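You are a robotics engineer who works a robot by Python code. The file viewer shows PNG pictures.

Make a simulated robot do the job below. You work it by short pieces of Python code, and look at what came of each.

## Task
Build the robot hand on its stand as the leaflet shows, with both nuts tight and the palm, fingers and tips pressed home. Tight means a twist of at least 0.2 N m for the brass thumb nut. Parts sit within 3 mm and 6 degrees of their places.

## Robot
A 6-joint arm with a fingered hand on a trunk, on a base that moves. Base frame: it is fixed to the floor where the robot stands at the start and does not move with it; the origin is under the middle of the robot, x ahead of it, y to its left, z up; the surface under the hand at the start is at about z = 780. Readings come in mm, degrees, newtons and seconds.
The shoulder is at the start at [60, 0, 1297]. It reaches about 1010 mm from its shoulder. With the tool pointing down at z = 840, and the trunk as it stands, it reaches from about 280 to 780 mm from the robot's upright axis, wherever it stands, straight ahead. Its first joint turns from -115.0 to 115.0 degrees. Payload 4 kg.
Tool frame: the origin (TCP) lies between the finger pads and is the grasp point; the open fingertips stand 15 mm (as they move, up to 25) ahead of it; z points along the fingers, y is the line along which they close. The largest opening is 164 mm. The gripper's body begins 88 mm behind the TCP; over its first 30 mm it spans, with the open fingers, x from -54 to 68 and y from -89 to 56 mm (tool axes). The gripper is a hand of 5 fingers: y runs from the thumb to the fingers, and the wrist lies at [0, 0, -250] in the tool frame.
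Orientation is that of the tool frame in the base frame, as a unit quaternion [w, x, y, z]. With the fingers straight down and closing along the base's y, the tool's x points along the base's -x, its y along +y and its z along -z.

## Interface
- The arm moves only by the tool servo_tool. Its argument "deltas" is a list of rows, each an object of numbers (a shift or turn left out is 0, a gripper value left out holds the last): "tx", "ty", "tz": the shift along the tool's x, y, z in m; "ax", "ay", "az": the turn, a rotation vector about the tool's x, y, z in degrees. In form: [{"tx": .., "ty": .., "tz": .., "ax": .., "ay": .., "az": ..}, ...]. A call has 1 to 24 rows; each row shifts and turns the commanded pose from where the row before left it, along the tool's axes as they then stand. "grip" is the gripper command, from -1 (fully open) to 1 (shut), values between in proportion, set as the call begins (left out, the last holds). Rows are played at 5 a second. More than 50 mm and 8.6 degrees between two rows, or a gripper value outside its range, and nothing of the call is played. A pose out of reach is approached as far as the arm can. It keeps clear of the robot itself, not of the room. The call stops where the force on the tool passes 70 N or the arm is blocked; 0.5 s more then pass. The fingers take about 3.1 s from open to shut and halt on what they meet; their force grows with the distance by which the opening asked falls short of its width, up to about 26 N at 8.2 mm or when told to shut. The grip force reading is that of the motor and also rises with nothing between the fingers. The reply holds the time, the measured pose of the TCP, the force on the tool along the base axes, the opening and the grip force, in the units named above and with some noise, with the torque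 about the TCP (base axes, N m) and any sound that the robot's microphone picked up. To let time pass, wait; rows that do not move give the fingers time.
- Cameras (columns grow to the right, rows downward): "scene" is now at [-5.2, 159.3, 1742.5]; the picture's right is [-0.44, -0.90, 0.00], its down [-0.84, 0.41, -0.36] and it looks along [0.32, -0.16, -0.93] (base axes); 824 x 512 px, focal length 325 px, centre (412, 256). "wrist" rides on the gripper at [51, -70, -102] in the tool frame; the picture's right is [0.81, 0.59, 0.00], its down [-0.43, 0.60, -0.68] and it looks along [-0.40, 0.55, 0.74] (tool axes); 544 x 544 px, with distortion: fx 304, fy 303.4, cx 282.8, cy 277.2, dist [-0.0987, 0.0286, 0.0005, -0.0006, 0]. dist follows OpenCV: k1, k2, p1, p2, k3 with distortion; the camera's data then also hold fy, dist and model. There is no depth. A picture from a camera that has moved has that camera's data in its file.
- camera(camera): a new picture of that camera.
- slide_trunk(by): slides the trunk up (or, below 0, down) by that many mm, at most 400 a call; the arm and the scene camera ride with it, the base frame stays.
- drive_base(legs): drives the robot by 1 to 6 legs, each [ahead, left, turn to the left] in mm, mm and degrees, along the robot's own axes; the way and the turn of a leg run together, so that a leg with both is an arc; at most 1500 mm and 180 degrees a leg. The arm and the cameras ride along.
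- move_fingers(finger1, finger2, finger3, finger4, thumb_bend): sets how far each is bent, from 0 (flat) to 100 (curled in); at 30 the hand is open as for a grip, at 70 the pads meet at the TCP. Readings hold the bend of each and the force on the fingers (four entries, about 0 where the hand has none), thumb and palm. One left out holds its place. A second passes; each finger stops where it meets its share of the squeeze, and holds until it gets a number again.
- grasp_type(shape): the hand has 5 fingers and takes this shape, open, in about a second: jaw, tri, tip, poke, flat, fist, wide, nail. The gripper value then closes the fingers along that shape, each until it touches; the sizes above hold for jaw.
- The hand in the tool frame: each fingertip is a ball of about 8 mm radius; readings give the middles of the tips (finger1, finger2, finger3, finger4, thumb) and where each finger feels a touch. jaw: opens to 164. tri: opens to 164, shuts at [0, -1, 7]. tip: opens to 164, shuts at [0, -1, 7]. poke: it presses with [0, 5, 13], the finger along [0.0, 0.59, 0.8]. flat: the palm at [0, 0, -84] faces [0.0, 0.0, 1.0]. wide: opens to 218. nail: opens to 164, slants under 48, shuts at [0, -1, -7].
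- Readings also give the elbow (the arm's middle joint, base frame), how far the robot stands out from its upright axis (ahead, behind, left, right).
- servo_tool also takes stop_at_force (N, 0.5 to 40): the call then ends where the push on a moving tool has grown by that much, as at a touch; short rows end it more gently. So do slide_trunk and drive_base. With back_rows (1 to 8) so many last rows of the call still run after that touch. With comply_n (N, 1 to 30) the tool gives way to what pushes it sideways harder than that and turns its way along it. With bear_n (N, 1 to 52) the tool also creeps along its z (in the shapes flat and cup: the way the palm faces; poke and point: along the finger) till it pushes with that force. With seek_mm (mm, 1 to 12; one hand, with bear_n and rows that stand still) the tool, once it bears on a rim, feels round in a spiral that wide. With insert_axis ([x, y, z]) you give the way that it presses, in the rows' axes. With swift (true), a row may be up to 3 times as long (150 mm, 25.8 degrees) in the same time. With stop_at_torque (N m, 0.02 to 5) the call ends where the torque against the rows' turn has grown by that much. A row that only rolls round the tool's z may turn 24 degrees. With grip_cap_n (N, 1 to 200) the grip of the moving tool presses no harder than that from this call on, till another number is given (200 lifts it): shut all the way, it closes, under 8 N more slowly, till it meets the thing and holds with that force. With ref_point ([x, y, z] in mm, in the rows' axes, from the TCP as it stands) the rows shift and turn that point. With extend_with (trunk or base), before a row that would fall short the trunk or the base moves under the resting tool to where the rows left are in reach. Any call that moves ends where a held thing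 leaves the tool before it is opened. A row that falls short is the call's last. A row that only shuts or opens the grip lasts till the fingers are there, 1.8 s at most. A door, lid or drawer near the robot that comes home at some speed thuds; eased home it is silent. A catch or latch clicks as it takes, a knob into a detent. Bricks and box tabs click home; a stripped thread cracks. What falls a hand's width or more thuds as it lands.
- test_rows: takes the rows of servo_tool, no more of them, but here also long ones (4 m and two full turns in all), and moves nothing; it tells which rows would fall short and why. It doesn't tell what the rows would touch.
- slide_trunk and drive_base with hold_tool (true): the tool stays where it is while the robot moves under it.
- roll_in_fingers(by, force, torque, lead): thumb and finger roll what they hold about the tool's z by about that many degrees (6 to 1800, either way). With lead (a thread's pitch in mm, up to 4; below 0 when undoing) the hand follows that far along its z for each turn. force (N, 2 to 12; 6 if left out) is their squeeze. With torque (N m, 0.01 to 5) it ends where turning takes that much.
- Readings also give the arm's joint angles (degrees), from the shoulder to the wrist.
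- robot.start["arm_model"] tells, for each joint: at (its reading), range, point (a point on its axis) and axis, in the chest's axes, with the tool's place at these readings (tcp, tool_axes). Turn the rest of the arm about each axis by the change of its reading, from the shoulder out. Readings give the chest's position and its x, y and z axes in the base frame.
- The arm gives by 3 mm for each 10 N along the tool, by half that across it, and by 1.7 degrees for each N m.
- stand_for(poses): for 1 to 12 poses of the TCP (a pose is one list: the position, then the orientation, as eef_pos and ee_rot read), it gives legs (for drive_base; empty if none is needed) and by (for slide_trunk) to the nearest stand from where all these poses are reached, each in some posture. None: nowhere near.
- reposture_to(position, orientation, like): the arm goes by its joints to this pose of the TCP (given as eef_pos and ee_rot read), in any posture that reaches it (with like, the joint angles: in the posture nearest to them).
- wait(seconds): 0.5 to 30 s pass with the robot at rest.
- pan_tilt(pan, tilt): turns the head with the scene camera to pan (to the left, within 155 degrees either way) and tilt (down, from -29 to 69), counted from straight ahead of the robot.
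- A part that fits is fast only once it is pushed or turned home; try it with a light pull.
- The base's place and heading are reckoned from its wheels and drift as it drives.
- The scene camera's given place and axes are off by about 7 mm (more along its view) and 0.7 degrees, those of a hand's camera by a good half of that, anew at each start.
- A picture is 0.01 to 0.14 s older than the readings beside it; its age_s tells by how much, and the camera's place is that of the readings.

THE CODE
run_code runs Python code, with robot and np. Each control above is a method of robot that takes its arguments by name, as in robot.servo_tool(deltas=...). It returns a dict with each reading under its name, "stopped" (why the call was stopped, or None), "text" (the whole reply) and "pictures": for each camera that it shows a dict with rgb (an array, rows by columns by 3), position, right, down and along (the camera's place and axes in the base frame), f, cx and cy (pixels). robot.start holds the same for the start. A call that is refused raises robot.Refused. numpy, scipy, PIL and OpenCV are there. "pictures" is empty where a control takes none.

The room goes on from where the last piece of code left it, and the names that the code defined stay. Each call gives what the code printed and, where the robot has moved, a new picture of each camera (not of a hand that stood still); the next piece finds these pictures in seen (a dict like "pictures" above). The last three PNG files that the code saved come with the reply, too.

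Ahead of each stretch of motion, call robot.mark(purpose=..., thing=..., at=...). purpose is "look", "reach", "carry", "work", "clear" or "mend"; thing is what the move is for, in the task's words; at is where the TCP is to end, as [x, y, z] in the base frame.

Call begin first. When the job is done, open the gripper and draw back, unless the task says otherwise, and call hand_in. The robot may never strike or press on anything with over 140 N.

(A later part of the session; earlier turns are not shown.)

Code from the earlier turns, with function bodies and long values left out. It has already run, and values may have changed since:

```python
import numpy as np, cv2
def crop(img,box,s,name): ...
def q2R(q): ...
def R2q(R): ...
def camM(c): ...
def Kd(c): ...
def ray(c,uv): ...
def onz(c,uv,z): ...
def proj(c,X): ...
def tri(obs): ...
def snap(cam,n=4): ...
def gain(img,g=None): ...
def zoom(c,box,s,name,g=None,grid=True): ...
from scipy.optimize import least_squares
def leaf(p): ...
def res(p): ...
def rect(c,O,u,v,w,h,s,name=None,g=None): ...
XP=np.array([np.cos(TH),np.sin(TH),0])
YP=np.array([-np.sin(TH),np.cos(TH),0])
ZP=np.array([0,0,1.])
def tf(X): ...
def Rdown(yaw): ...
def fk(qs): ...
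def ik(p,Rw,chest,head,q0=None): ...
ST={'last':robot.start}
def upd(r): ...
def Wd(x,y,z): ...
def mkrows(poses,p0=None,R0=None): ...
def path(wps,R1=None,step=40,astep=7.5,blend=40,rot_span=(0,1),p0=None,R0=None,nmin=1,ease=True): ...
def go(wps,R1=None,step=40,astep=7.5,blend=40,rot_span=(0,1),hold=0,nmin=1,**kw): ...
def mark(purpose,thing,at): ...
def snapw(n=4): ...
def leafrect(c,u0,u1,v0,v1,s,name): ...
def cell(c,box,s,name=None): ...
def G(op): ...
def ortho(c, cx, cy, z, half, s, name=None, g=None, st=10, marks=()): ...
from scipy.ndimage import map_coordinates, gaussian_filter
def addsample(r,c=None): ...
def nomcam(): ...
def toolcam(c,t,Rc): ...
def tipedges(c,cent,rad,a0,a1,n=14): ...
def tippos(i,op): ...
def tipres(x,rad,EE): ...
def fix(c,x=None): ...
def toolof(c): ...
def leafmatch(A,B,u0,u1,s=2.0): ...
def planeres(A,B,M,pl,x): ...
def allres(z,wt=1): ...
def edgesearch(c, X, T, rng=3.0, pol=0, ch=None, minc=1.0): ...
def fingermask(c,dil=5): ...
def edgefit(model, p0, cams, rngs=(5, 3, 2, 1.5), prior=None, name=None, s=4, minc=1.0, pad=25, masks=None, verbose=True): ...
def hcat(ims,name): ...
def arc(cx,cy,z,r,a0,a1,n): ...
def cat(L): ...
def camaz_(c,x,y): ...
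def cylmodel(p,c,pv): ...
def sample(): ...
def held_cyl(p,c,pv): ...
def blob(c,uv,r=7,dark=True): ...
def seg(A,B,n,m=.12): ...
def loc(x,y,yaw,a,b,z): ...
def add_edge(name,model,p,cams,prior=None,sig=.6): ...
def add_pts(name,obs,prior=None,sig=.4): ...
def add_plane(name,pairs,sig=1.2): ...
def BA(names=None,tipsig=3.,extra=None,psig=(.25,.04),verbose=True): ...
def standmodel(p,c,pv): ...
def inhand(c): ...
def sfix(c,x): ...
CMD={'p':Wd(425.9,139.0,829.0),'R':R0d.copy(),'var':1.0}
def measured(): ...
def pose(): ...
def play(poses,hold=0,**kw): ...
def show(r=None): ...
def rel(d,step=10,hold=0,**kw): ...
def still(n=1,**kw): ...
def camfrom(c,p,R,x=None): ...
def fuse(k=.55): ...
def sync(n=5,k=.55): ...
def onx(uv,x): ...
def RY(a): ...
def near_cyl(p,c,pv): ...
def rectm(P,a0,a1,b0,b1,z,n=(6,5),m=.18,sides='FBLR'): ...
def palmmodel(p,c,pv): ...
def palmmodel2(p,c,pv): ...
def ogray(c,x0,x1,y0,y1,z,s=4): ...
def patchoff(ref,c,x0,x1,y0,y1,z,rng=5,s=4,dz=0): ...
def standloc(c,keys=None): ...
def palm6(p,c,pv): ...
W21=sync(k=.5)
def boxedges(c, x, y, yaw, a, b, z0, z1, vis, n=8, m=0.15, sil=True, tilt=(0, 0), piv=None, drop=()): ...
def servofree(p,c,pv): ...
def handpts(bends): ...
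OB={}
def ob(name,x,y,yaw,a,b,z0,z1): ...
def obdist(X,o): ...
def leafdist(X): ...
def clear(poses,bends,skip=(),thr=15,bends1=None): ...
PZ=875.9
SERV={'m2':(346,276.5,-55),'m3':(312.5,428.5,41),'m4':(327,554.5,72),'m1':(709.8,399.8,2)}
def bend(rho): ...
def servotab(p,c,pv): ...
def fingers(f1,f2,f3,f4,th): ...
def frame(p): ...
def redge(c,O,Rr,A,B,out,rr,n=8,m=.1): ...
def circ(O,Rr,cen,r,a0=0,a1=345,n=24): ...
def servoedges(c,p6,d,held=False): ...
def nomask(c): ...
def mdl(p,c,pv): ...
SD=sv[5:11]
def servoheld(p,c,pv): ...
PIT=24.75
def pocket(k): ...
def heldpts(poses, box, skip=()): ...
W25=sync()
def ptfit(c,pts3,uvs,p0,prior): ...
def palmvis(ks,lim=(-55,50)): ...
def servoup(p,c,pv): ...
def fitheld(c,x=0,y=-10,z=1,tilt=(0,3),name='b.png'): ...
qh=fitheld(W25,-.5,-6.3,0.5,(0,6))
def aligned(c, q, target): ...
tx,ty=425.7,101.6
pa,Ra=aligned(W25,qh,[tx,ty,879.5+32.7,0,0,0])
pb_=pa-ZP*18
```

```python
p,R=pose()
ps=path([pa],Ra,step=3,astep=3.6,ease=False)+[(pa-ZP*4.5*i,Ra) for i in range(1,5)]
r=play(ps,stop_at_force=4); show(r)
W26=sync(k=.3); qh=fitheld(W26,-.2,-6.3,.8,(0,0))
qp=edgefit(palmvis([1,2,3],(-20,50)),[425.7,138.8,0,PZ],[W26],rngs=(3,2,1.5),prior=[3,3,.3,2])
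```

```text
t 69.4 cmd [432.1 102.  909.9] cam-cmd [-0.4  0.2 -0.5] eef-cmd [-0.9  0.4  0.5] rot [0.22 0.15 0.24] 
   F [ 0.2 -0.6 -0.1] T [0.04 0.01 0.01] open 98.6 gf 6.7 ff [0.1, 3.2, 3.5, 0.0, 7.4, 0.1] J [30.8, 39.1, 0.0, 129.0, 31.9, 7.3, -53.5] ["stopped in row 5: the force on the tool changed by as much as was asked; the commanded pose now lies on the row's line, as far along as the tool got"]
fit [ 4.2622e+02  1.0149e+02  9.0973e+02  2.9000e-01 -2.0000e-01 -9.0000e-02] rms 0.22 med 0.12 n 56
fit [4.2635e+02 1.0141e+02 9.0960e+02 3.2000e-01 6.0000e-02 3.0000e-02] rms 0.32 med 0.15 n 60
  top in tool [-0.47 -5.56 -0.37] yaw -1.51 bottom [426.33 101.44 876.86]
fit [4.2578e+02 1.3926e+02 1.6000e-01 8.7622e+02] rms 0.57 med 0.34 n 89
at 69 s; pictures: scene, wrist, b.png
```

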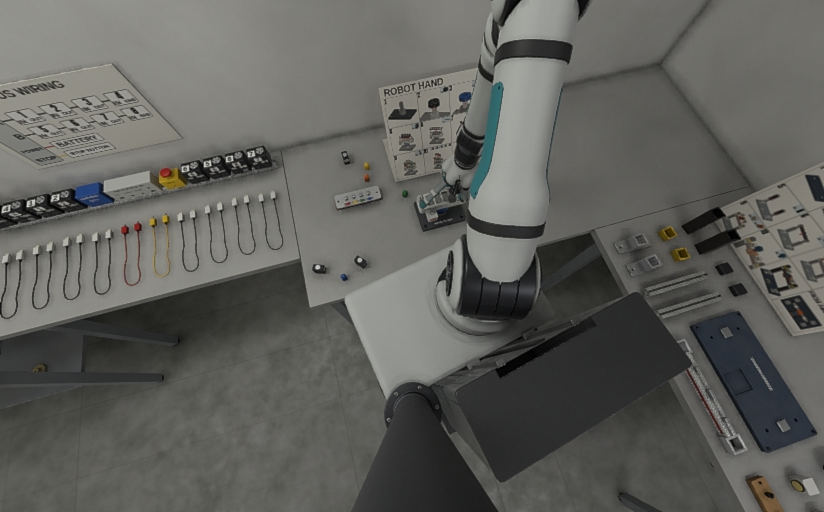

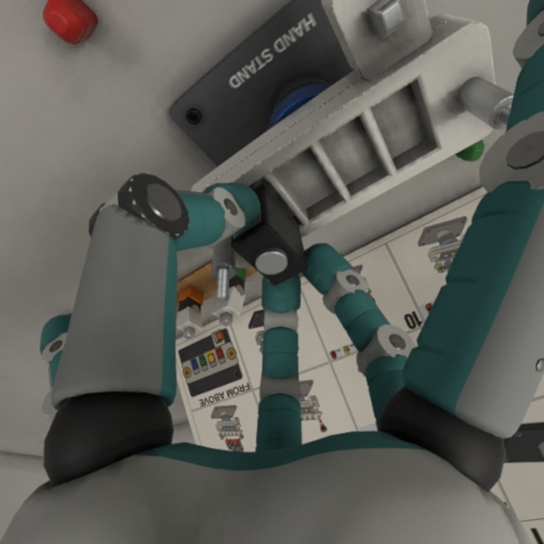

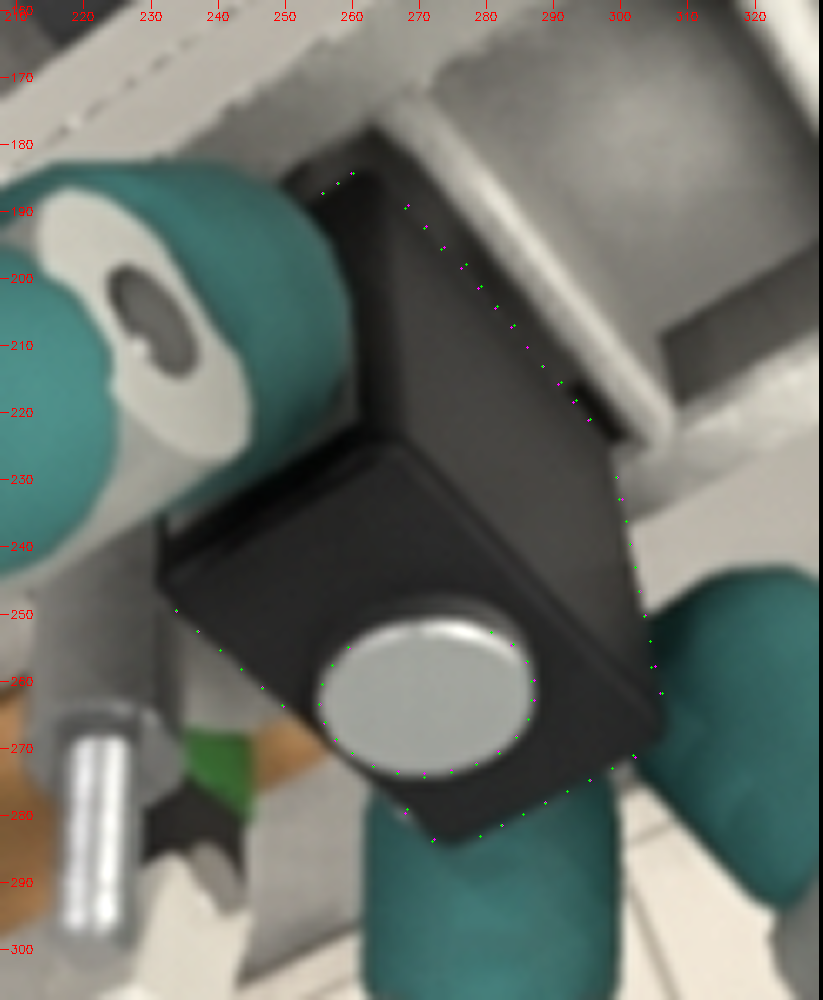

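```python
def footprint(q,a,b,h):
    O,Rr=frame(q); return np.array([tf(O+Rr@np.array([i*a/2,j*b/2,-h])) for i,j in[(1,1),(1,-1),(-1,-1),(-1,1)]])
im=ortho(W26,425,135,876.3,(28,58),12,'a.png',st=5,g=1.6,marks=[footprint(qh,*SD[:3])])
def prof(c,x0,x1,y0,y1,z,axis):
    A=ogray(c,x0,x1,y0,y1,z,s=4); pr=A.mean(axis); g_=np.gradient(gaussian_filter(pr,1)); co=(y0 if axis==0 else x0)+np.arange(len(pr))/4
    pk=[(round(co[i],2),round(g_[i]*4,1)) for i in range(1,len(pr)-1) if abs(g_[i])>=abs(g_[i-1]) and abs(g_[i])>abs(g_[i+1]) and abs(g_[i]*4)>4]; return pk
print(prof(W26,415,435,108,192,876.3,0)); print(prof(W26,398,455,143,158,876.3,1))
print(prof(W21,415,435,85,192,876.3,0)); print(prof(W21,398,455,143,158,876.3,1))
```

```text
[(np.float64(109.0), np.float32(-4.1)), (np.float64(113.0), np.float32(48.9)), (np.float64(115.0), np.float32(30.9)), (np.float64(116.5), np.float32(-36.4)), (np.float64(118.25), np.float32(-5.3)), (np.float64(132.5), np.float32(-9.2)), (np.float64(134.75), np.float32(-11.9)), (np.float64(137.5), np.float32(51.6)), (np.float64(141.25), np.float32(-50.8)), (np.float64(144.0), np.float32(4.5)), (np.float64(146.0), np.float32(7.1)), (np.float64(153.25), np.float32(-9.4)), (np.float64(158.0), np.float32(-14.4)), (np.float64(162.0), np.float32(51.0)), (np.float64(166.0), np.float32(-62.9)), (np.float64(167.25), np.float32(4.3)), (np.float64(169.0), np.float32(6.8)), (np.float64(177.25), np.float32(-8.1)), (np.float64(181.0), np.float32(-12.8)), (np.float64(183.75), np.float32(10.7)), (np.float64(185.0), np.float32(8.8)), (np.float64(186.75), np.float32(42.7))]
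[(np.float64(401.25), np.float32(10.0)), (np.float64(405.0), np.float32(4.5)), (np.float64(408.25), np.float32(-36.7)), (np.float64(413.75), np.float32(4.7)), (np.float64(416.5), np.float32(4.8)), (np.float64(435.5), np.float32(-28.9)), (np.float64(437.0), np.float32(4.1)), (np.float64(442.75), np.float32(50.5)), (np.float64(444.5), np.float32(14.2)), (np.float64(450.75), np.float32(-31.4))]
[(np.float64(90.5), np.float32(-7.0)), (np.float64(92.75), np.float32(-25.7)), (np.float64(106.0), np.float32(4.1)), (np.float64(113.25), np.float32(44.4)), (np.float64(115.5), np.float32(-13.5)), (np.float64(117.5), np.float32(-28.3)), (np.float64(126.5), np.float32(4.3)), (np.float64(128.0), np.float32(5.3)), (np.float64(138.0), np.float32(40.4)), (np.float64(140.75), np.float32(-8.3)), (np.float64(142.25), np.float32(-35.9)), (np.float64(147.25), np.float32(5.5)), (np.float64(150.75), np.float32(4.6)), (np.float64(160.0), np.float32(-7.8)), (np.float64(161.5), np.float32(-10.0)), (np.float64(162.75), np.float32(55.8)), (np.float64(167.0), np.float32(-30.3)), (np.float64(173.25), np.float32(5.0)), (np.float64(181.0), np.float32(-7.2)), (np.float64(184.0), np.float32(-10.3)), (np.float64(185.5), np.float32(-12.5)), (np.float64(187.5), np.float32(66.6)), (np.float64(189.25), np.float32(6.7))]
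[(np.float64(400.5), np.float32(42.9)), (np.float64(404.25), np.float32(-4.5)), (np.float64(407.75), np.float32(-73.5)), (np.float64(412.5), np.float32(6.6)), (np.float64(415.5), np.float32(7.5)), (np.float64(434.0), np.float32(-24.8)), (np.float64(442.0), np.float32(53.1)), (np.float64(444.0), np.float32(9.5)), (np.float64(450.0), np.float32(-22.6))]
at 69 s; pictures: a.png
```

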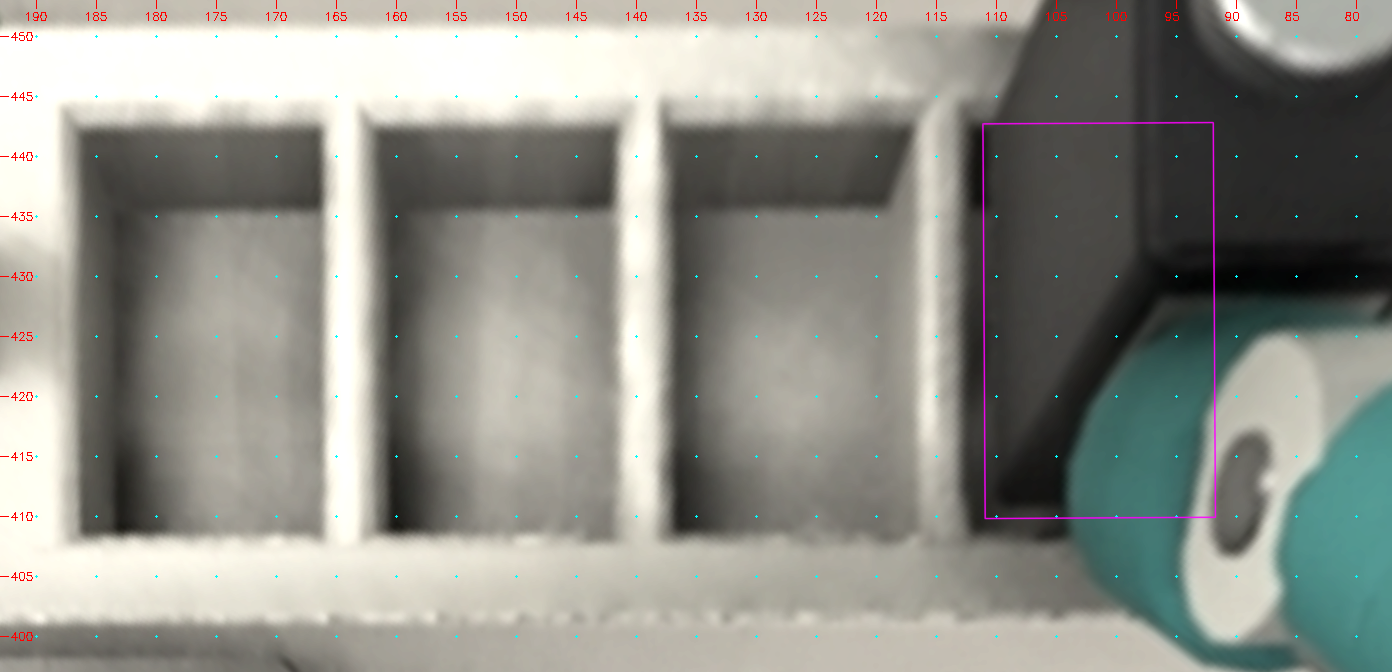

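```python
p,R=pose(); d=Wd(-.2,.8,0)
r=play([(p+d,R)]+[(p+d-ZP*4*i,R) for i in range(1,5)],stop_at_force=5); show(r)
W27=sync(k=.3); qh=fitheld(W27,-.4,-5.6,.4,(0,0))
```

```text
t 70.6 cmd [431.7 102.9 908.3] cam-cmd [-1.1  0.8 -0.2] eef-cmd [-0.3 -0.1  0.2] rot [-0.05 -0.03  0.12] 
   F [-1.2 -0.1 -1.6] T [-0.02  0.07 -0.01] open 98.6 gf 6.8 ff [0.1, 2.9, 3.1, 0.0, 8.1, 0.1] J [30.7, 39.3, 0.0, 129.3, 35.7, 6.6, -57.3] ["stopped in row 3: the force on the tool changed by as much as was asked; the commanded pose now lies on the row's line, as far along as the tool got"]
fit [ 4.2597e+02  1.0201e+02  9.0793e+02  2.9000e-01 -6.0000e-02  1.4000e-01] rms 0.28 med 0.11 n 56
fit [ 4.2602e+02  1.0198e+02  9.0786e+02  1.4000e-01 -7.0000e-02  9.0000e-02] rms 0.21 med 0.11 n 46
  top in tool [-0.82 -5.51 -0.21] yaw -1.65 bottom [425.97 101.94 875.13]
at 71 s; pictures: scene, wrist, b.png
```

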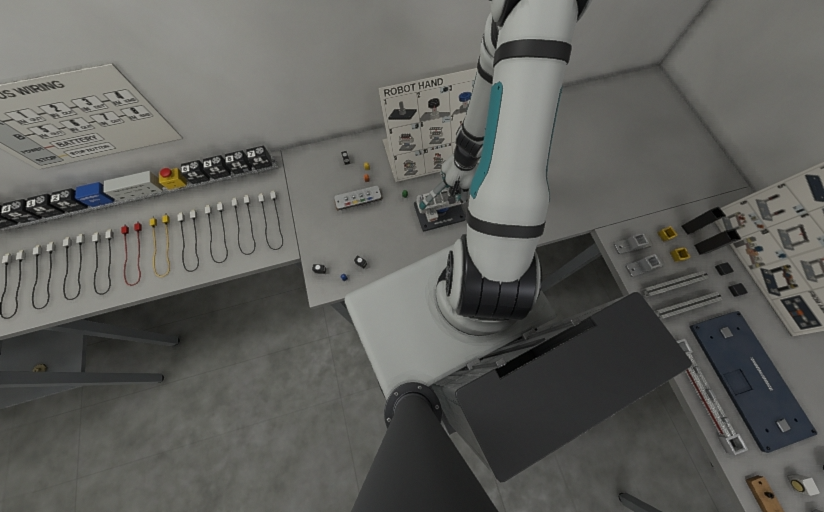

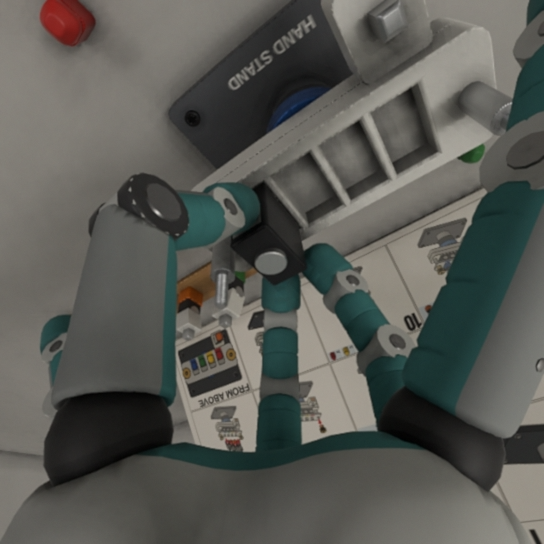

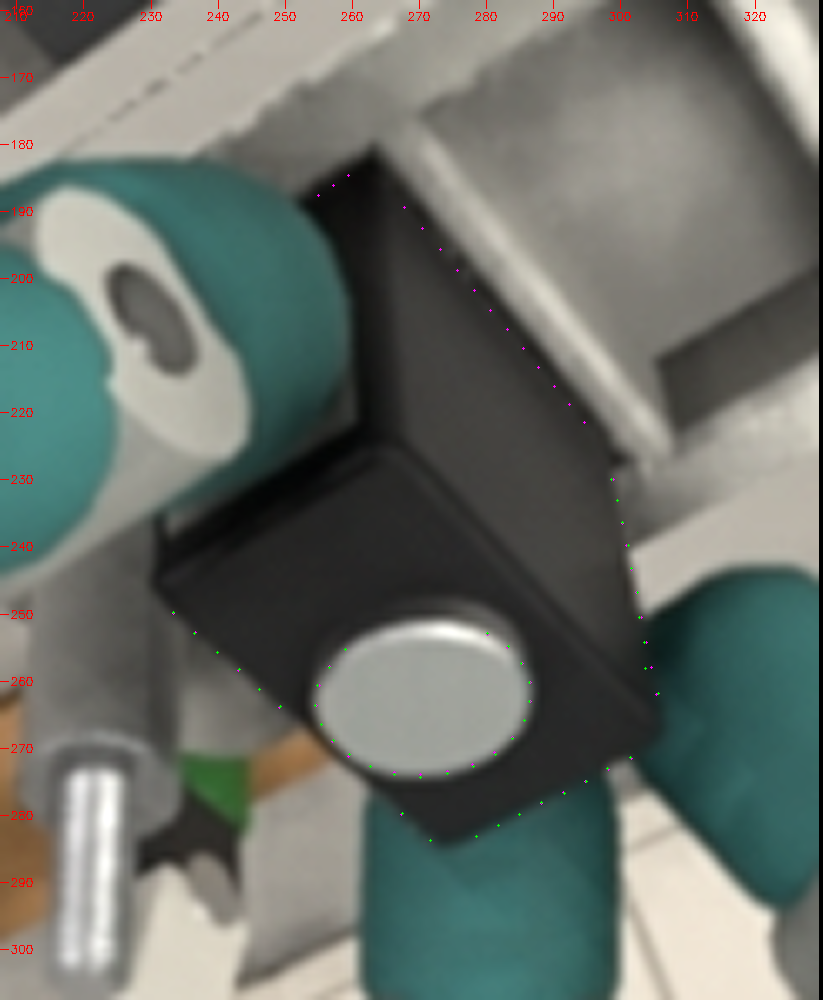

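```python
z=875.1
im=ortho(W27,426,118,z,(24,32),18,'a.png',st=2 if False else 5,g=2.2,marks=[footprint(qh,*SD[:3])])
fm=lambda L:[(float(a),float(round(b))) for a,b in L if abs(b)>12]
print(fm(prof(W27,415,435,108,192,z,0))); print(fm(prof(W27,398,455,120,134,z,1))); print(footprint(qh,*SD[:3]).round(1)); print(ST['last']['text'])
```

```text
[(112.5, 54.0), (114.25, 25.0), (116.0, -28.0), (137.75, 54.0), (141.25, -44.0), (158.0, -14.0), (162.0, 50.0), (166.0, -61.0), (181.5, -13.0), (184.25, 15.0), (187.25, 43.0)]
[(409.25, -26.0), (436.75, -28.0), (444.25, 37.0), (446.25, 17.0)]
[[442.4 111.6 875.1]
 [442.4  92.4 875.1]
 [409.5  92.3 875.2]
 [409.5 111.5 875.1]]
time: 70.6
eef_pos: [442.9, 22.4, 908.5]
ee_rot: [0.038, 0.757, 0.65, 0.047]
ft_force: [-1.2, 0.1, -1.6]
torque: [-0.01, 0.07, -0.01]
opening: 98.6
gripper_force: 6.8
shape: fingers
bend: [0.0, 63.0, 63.0, 0.0, 60.0]
finger forces: [0.1, 2.9, 3.1, 0.0, 8.1, 0.1]
fingertips: [[111.2, -35.9, -10.8], [9.2, 16.7, 10.1], [-11.2, 15.9, 11.2], [-112.3, -35.8, -10.8], [0.1, -28.4, 6.3]]
touch: [-, [8.2, 11.9, 10.1], [-10.2, 9.5, 9.7], -, [0.1, -22.9, 6.9]]
joint angles: [30.7, 39.3, 0.0, 129.3, 35.7, 6.6, -57.3]
elbow: [311.7, 78.9, 1545.7]
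joints allow a turn about the tool's z of: [230.0, -120.0]
trunk travel left (down, up): [-826.0, 164.0]
robot x, y, heading: [27.5, 209.8, 0.1]
stands out: [462.0, 321.0, 308.0, 308.0]
chest position: [33.3, 210.9, 1297.3]
chest axes: [[1.0, 0.0009, -0.001], [-0.0009, 1.0, 0.0], [0.001, 0.0, 1.0]]
head pan, tilt: [-26.0, 68.8]
stopped in row 3: the force on the tool changed by as much as was asked; the commanded pose now lies on the row's line, as far along as the tool got
at 71 s; pictures: a.png
```

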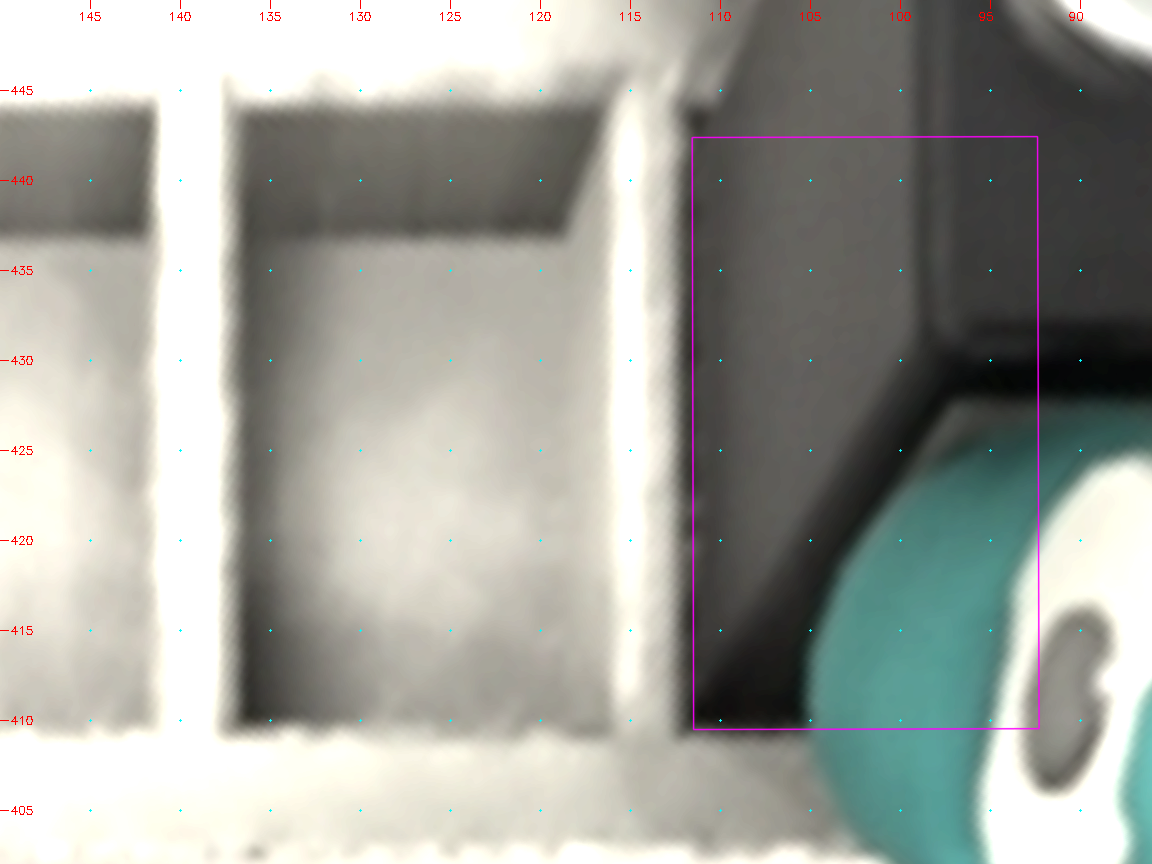

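```python
p,R=pose(); d=Wd(.8,0,0)
r=play([(p+d+ZP*.3,R)]+[(p+d-ZP*3*i,R) for i in range(1,6)],stop_at_force=6); show(r)
W28=sync(k=.3); qh=fitheld(W28,-.8,-5.5,.2,(0,0))
z=875.1; print(fm(prof(W28,415,435,108,192,z,0))); print(fm(prof(W28,398,455,120,134,z,1))); print(footprint(qh,*SD[:3]).round(1))
```

```text
t 72.4 cmd [432.3 103.  898.6] cam-cmd [ 0.3  0.4 -0. ] eef-cmd [ 1.3 -0.2  0. ] rot [-0.21  0.02 -0.  ] 
   F [ 2.  -0.   1.4] T [-0.01 -0.   -0.02] open 98.5 gf 0.9 ff [0.0, 1.4, 1.4, 0.0, 0.3, 0.0] J [30.7, 40.9, 0.0, 128.6, 41.6, 5.8, -63.2] ["stopped in row 6: the force on the tool changed by as much as was asked; the commanded pose now lies on the row's line, as far along as the tool got"]
fit [ 4.2374e+02  1.0210e+02  8.9876e+02  1.0200e+00  1.2000e-01 -2.0000e+00] rms 0.3 med 0.19 n 54
fit [ 4.2297e+02  1.0259e+02  8.9970e+02  4.4000e-01  9.3000e-01 -1.2900e+00] rms 0.3 med 0.18 n 59
  top in tool [-0.05 -9.35 -2.26] yaw -1.35 bottom [423.7  103.12 866.98]
[(113.0, 53.0), (114.75, 34.0), (116.5, -34.0), (138.0, 58.0), (141.5, -51.0), (158.5, -14.0), (162.5, 52.0), (166.25, -64.0), (181.5, -12.0), (184.25, 12.0), (187.25, 42.0)]
[(401.75, -17.0), (408.5, -23.0), (435.0, -31.0), (442.75, 35.0)]
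[[440.1 112.8 867.5]
 [440.2  93.7 867.2]
 [407.3  93.4 866.5]
 [407.2 112.6 866.8]]
at 72 s; pictures: scene, wrist, b.png
```

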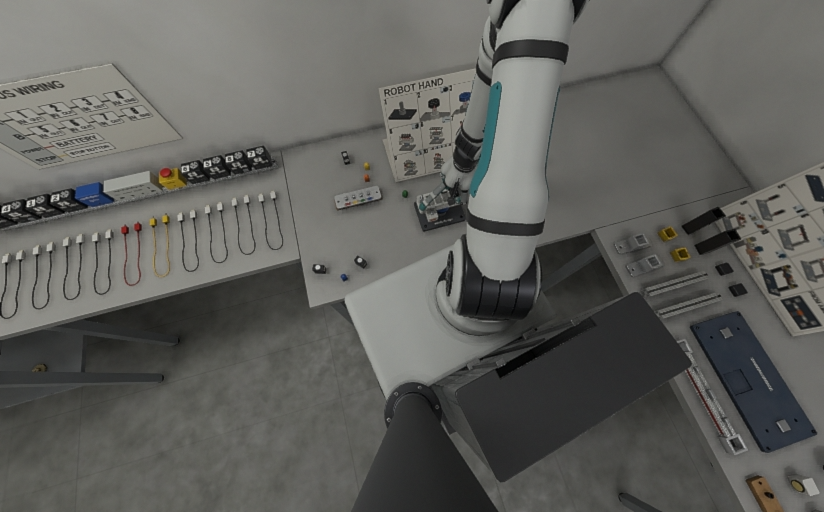

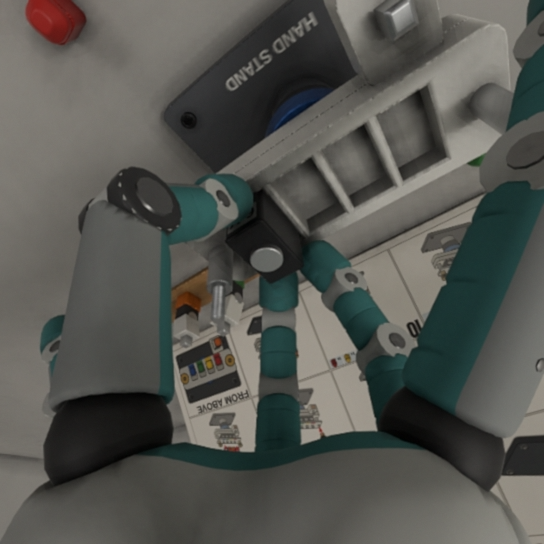

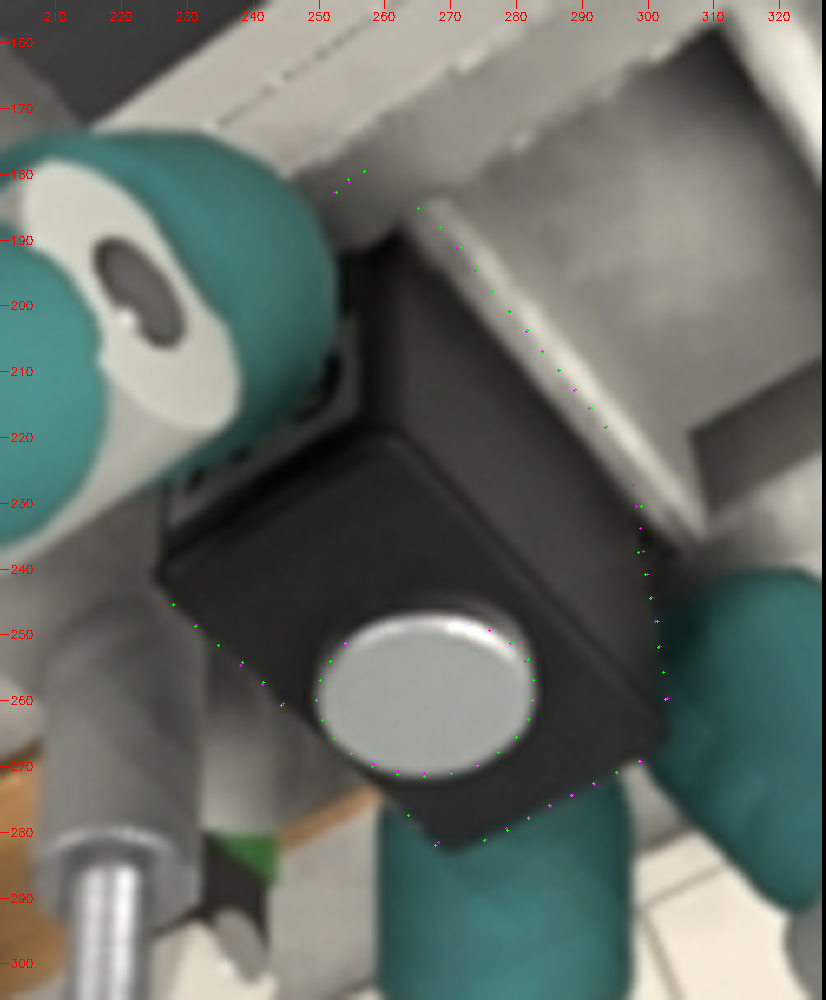

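```python
mark('clear','servo',CMD['p']+ZP*60)
r=fingers(0,62.5,62.5,0,52.5)
W29=sync(k=.3); nomask(W29)
q=edgefit(servoup,[424.5,102.5,898.5,0,0,0],[W29],rngs=(5,3,2,1.5),prior=[5,5,2,2,1,2],minc=1.,name='b.png')
z=875.1; print(fm(prof(W29,415,435,108,192,z,0))); print(fm(prof(W29,398,455,120,134,z,1))); print(footprint(q,*SD[:3]).round(1)); print(standloc(W29,['FR','TAND']))
```

```text
t 73.7 cmd [432.5 103.  898.6] cam-cmd [-0.2  0.3 -2.3] eef-cmd [ 0.7 -0.6  0.3] rot [-0.07  0.   -0.01] 
   F [-0.1 -0.9 -0.1] T [ 0.    0.   -0.02] open 98.8 gf 0.2 ff [0.0, 0.0, 0.0, 0.1, 0.0, 0.0] J [30.7, 41.1, 0.0, 128.4, 41.4, 5.8, -63.0] ['mean force: [0.53, -0.11, 0.13]']
    [0.0, 59.0, 60.0, 0.0, 52.0] [[111.2, -35.9, -10.8], [15.9, 22.2, 10.2], [-15.5, 22.4, 8.0], [-112.3, -35.8, -10.8], [0.0, -45.1, 7.2]] None
fit [ 4.2417e+02  1.0263e+02  8.9907e+02  3.6000e-01 -3.0000e-02  2.8000e-01] rms 0.28 med 0.19 n 53
[(113.25, 53.0), (115.0, 32.0), (116.75, -33.0), (138.5, 59.0), (141.75, -48.0), (158.75, -14.0), (162.75, 49.0), (166.75, -67.0), (182.0, -12.0), (187.75, 40.0)]
[(408.25, -19.0), (435.25, -32.0), (443.25, 39.0)]
[[440.4 112.3 866.2]
 [440.5  93.1 866.3]
 [407.6  92.9 866.4]
 [407.5 112.1 866.4]]
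{'FR': array([ 0.6 , -0.39,  0.94]), 'TAND': array([ 0.43, -0.53,  0.98])}
at 74 s; pictures: scene, wrist, b.png
```

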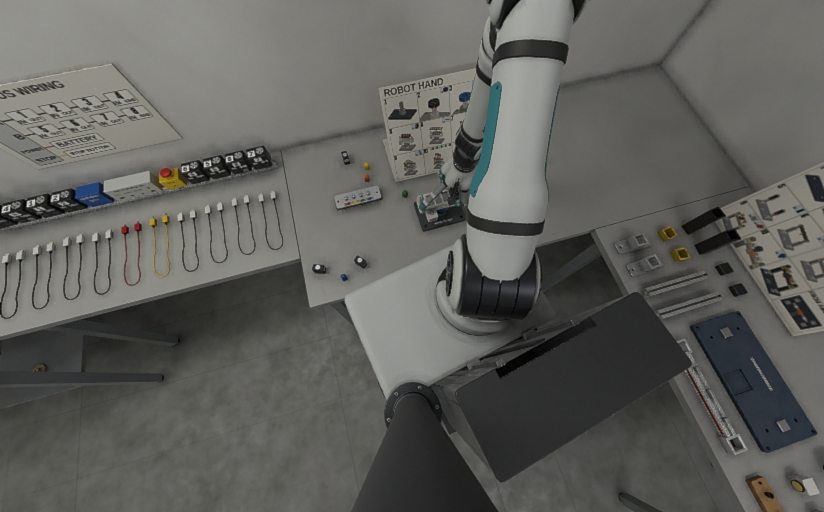

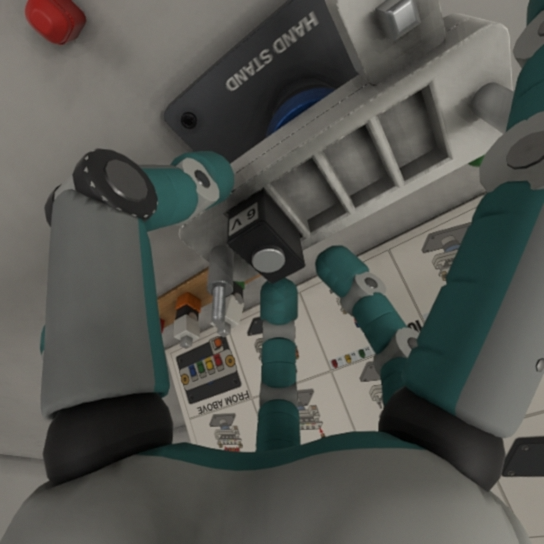

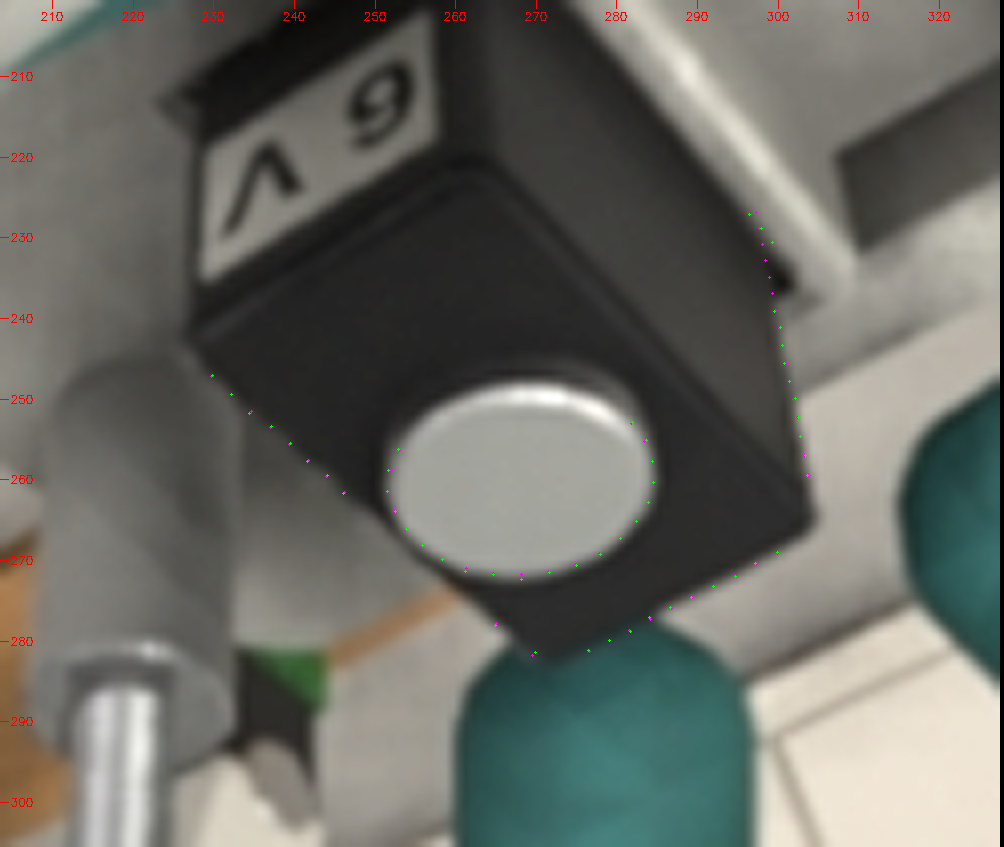

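```python
ob('s0',*pocket(0),0,33,20,876,902)
def to_servo(key,dx=(2.5,0)):
    x,y,yw=SERV[key]; g=loc(x+dx[0],y+dx[1],yw,12.5,0,811); p,R=pose()
    ps=path([p+ZP*62,g+ZP*135,g+ZP*48],RY(yw),blend=45,rot_span=(.15,.85))
    return g,ps
g,ps=to_servo('m3'); print(len(ps),clear([pose()]+ps,[0,61,61,0,52]),clear([ps[-1],(g,ps[-1][1])],[0,61,61,0,52]))
```

```text
14 {'palm': (6.7, 'f5.2', [433.0, 103.0, 898.0]), 's0': (4.9, 'f2.2', [433.0, 103.0, 898.0])} {'m3': (5.5, 'f5.2', [324.0, 437.0, 811.0])}
at 74 s; pictures: none, as the robot has not moved
```

```python
def fitfree(c,x,y,yw,name='a.png'):
    nomask(c)
    q=edgefit(lambda p,c,pv:cat(boxedges(c,p[0],p[1],p[2],32,18.4,780.2,812.5,(pv[0],pv[1],pv[2],780,812.5,32,18.4))),[x,y,yw],[c],rngs=(12,8,5,3),prior=[8,8,10],minc=3,verbose=False)
    return edgefit(lambda p,c,pv:servoedges(c,[p[0],p[1],779.9+SD[2],p[2],0,0],SD),q,[c],rngs=(4,2,1.5),prior=[8,8,10],minc=2,name=name)
mark('reach','servo',g)
r=play(ps); show(r); print(r['bend'],r['fingertips'])
W30=sync(); x,y,yw=SERV['m3']; q=fitfree(W30,x+2.5,y,yw)
```

```text
t 77.3 cmd [324.4 436.7 859. ] cam-cmd [-1.8 -0.1 -2.7] eef-cmd [-0.4  0.6 -1.9] rot [0.08 0.01 0.02] 
   F [-0.7  0.6 -1.3] T [0.02 0.02 0.03] open 98.8 gf 0.1 ff [0.1, 0.0, 0.0, 0.0, 0.0, 0.0] J [-27.3, 46.8, 0.0, 130.1, 0.3, 3.1, -3.5] []
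[0.0, 62.0, 62.0, 0.0, 52.0] [[111.2, -35.9, -10.8], [14.2, 19.7, 6.8], [-14.2, 20.3, 6.9], [-112.3, -35.8, -10.8], [0.0, -45.1, 7.2]]
fit [316.43 431.72  43.02] rms 0.23 med 0.2 n 67
at 77 s; pictures: scene, wrist, a.png
```

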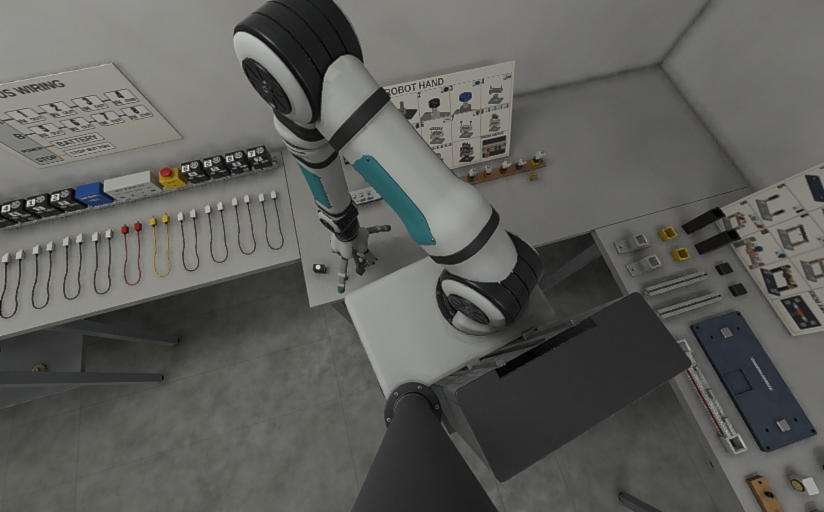

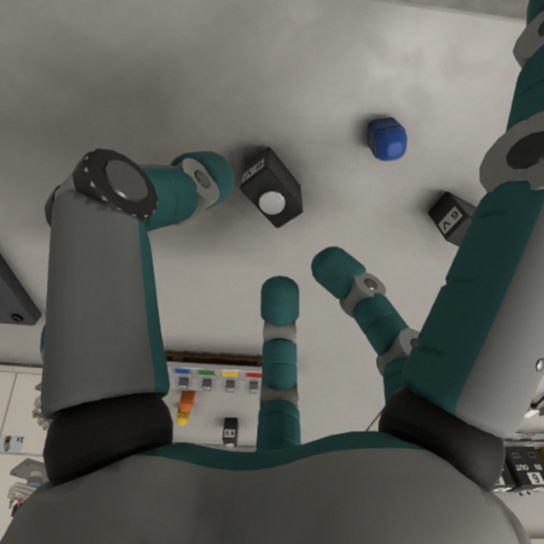

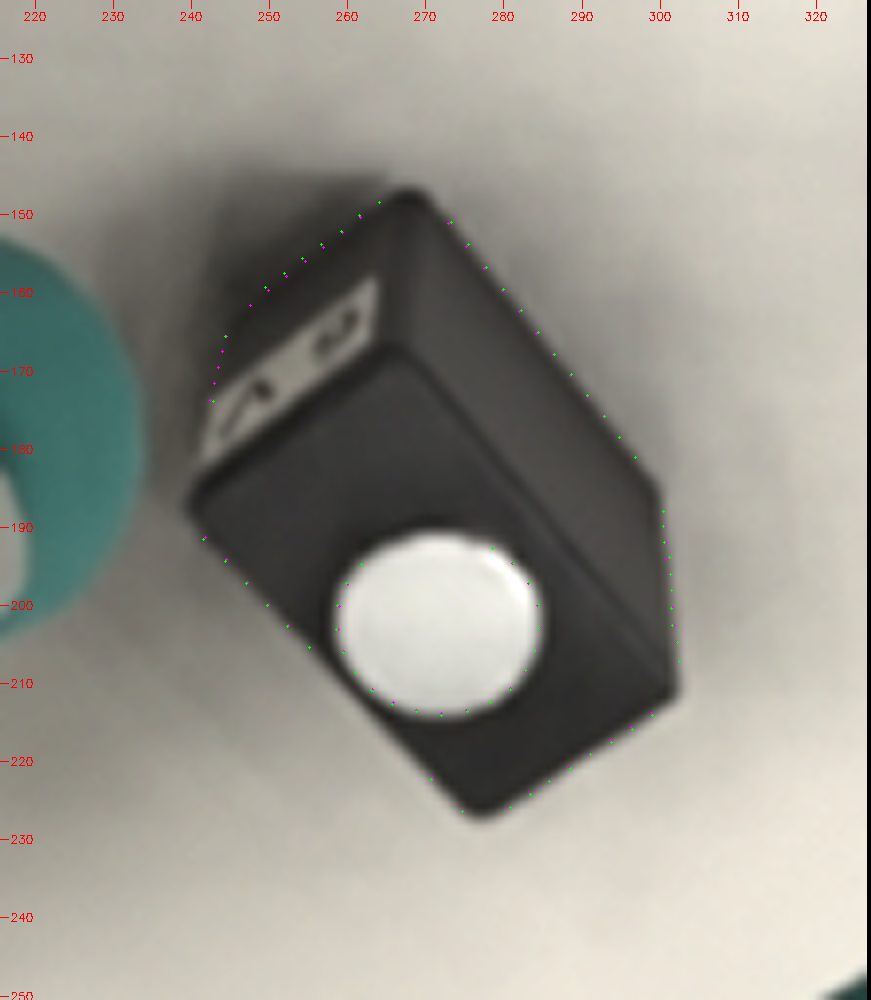

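```python
def grab_servo(q):
    g=loc(q[0],q[1],q[2],13.5,0,811.3)
    go([g+ZP*25,g],RY(q[2]),step=16,blend=10,rot_span=(0,.5),grip_cap_n=24)
    r=fingers(0,74,74,0,57)
    c=sync(k=.4); return c,fitheld(c,0,-13,1,(0,0))
W31,qh=grab_servo(q)
```

```text
t 78.4 cmd [326.3 440.9 811.3] cam-cmd [-0.8 -0.6  0.7] eef-cmd [-0.9 -1.9  1.7] rot [ 0.08 -0.   -0.11] 
   F [ 0.7 -1.   0.6] T [0.02 0.01 0.01] open 98.8 gf 0.0 ff [0.0, 0.1, 0.1, 0.0, 0.0, 0.0] J [-27.4, 55.0, 0.0, 125.3, -1.9, -0.3, -3.3] []
t 79.7 cmd [326.3 440.9 811.3] cam-cmd [-0.8 -0.4  0.7] eef-cmd [-0.8 -1.7  1.7] rot [ 0.17  0.02 -0.11] 
   F [-0.5  0.8 -0.6] T [ 0.03 -0.05 -0.01] open 98.6 gf 8.5 ff [0.1, 5.8, 5.6, 0.1, 6.5, 0.1] J [-27.4, 55.0, 0.0, 125.2, -1.9, -0.2, -3.4] ['mean force: [0.02, 0.11, 0.16]']
    [0.0, 70.0, 70.0, 0.0, 55.0] [[111.2, -35.9, -10.8], [6.9, 5.9, 6.1], [-6.1, 5.7, 5.7], [-112.3, -35.8, -10.8], [-0.2, -39.5, 6.6]] [None, [4.6, 3.2, 6.2], [-3.7, 3.2, 6.1], None, [0.7, -34.3, 7.2]]
fit [312.88 428.73 812.34  41.99   1.97  -3.6 ] rms 0.3 med 0.12 n 53
fit [312.68 428.73 812.66  41.48   1.81  -2.08] rms 0.29 med 0.1 n 58
  top in tool [  0.47 -17.76  -0.86] yaw -1.58 bottom [313.86 429.76 779.96]
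at 80 s; pictures: scene, wrist, b.png
```

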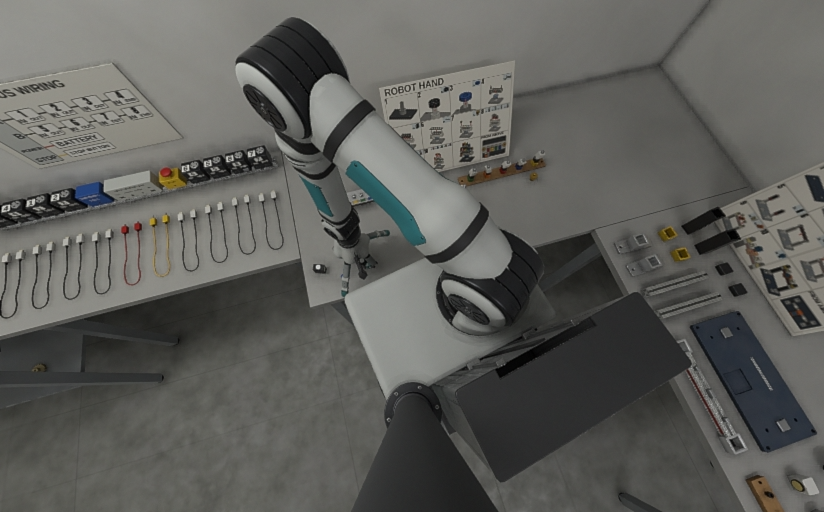

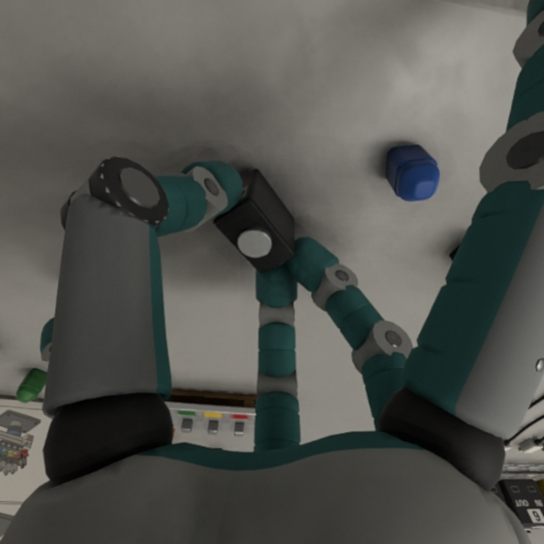

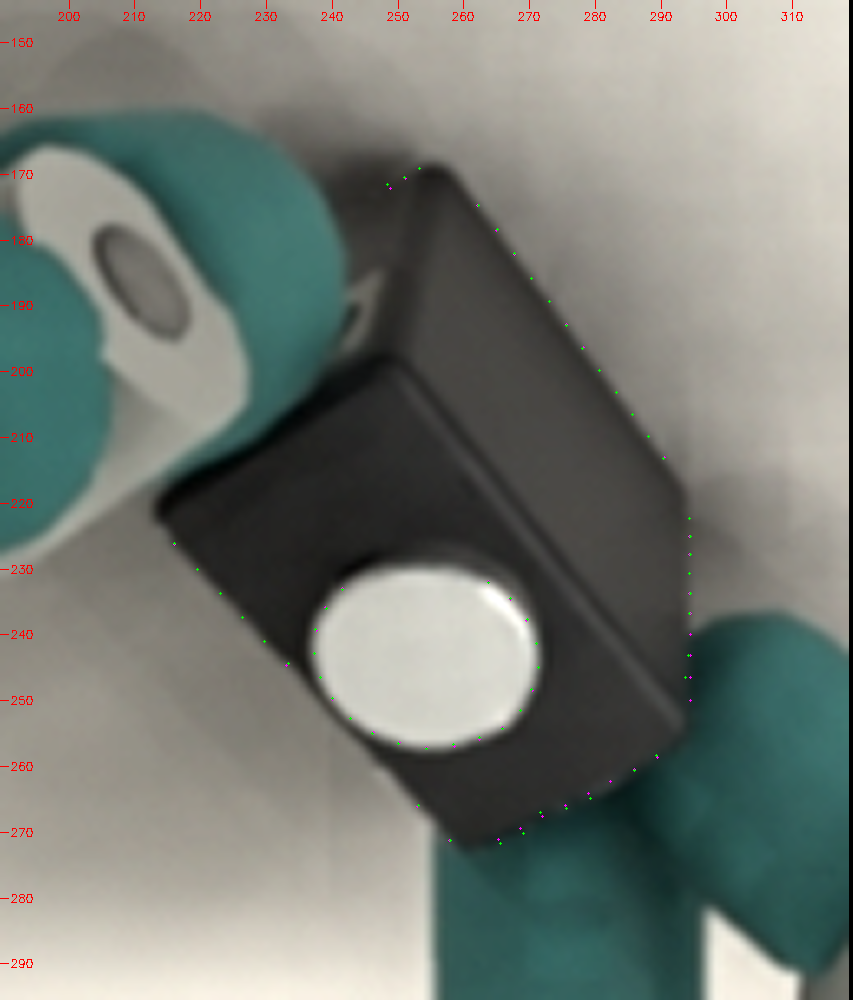

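```python
OB.pop('m3')
def carry_servo(k,yoff=16):
    hv=Wd(pocket(k)[0]+yoff,pocket(k)[1],916); p,R=pose()
    ps=path([p+ZP*150,hv+ZP*52,hv],RY(0),blend=45,rot_span=(.15,.8),step=38)
    a=clear([pose()]+ps,[0,68,68,0,56]); b=heldpts([pose()]+ps,((0,-yoff,16),(10,17,17))); print(a,b)
    assert all(v[0]>3 for v in list(a.values())+list(b.values()))
    mark('carry','servo',hv-ZP*18)
    r=play(ps); show(r); print(r['bend'],r['fingertips'],r.get('touch'))
    return sync()
W32=carry_servo(1)
qh=fitheld(W32,0,-15,1,(0,0))
z=875.5; print(fm(prof(W32,415,435,133,192,z,0))); print(fm(prof(W32,398,455,145,159,z,1))); print(standloc(W32,['FR','TAND']))
```

```text
{'s0': (5.0, 'f3.2', [441.0, 128.0, 916.0])} {'s0': (4.8, [441.0, 128.0, 916.0]), 'palm': (7.0, [441.0, 128.0, 916.0])}
t 84.0 cmd [441. 128. 916.] cam-cmd [1.6 2.4 0.7] eef-cmd [ 1.  -0.1  1.6] rot [-0.16 -0.14 -0.06] 
   F [-0.3 -1.1 -0.7] T [-0.02 -0.02 -0.03] open 99.3 gf 12.0 ff [0.0, 0.0, 12.1, 0.1, 11.7, 0.0] J [24.3, 39.2, 0.0, 124.9, -0.4, 15.7, -13.5] []
[0.0, 69.0, 71.0, 0.0, 58.0] [[111.2, -35.9, -10.8], [8.2, 8.0, 7.2], [-4.0, 6.3, 4.9], [-112.3, -35.8, -10.8], [0.6, -36.8, 9.6]] [None, None, [-2.4, 3.8, 6.0], None, [0.2, -31.7, 8.4]]
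fit [ 4.2438e+02  1.3131e+02  9.1754e+02  8.2000e-01 -6.0000e+00 -6.6600e+00] rms 0.33 med 0.25 n 56
fit [ 4.2435e+02  1.3136e+02  9.1757e+02  6.8000e-01 -5.6100e+00 -6.6000e+00] rms 0.39 med 0.21 n 58
  top in tool [  2.72 -17.36  -0.96] yaw 0.64 bottom [428.1  128.17 885.2 ]
[(138.25, 20.0), (140.0, 23.0), (141.5, -21.0), (162.5, 48.0), (166.5, -36.0), (187.0, 51.0)]
[(399.75, 37.0), (407.0, -53.0), (436.5, -25.0), (441.5, 45.0), (443.0, 19.0), (449.5, -21.0)]
{'FR': array([-0.72, -0.25,  0.97]), 'TAND': array([-0.66, -0.48,  0.98])}
at 84 s; pictures: scene, wrist, b.png
```

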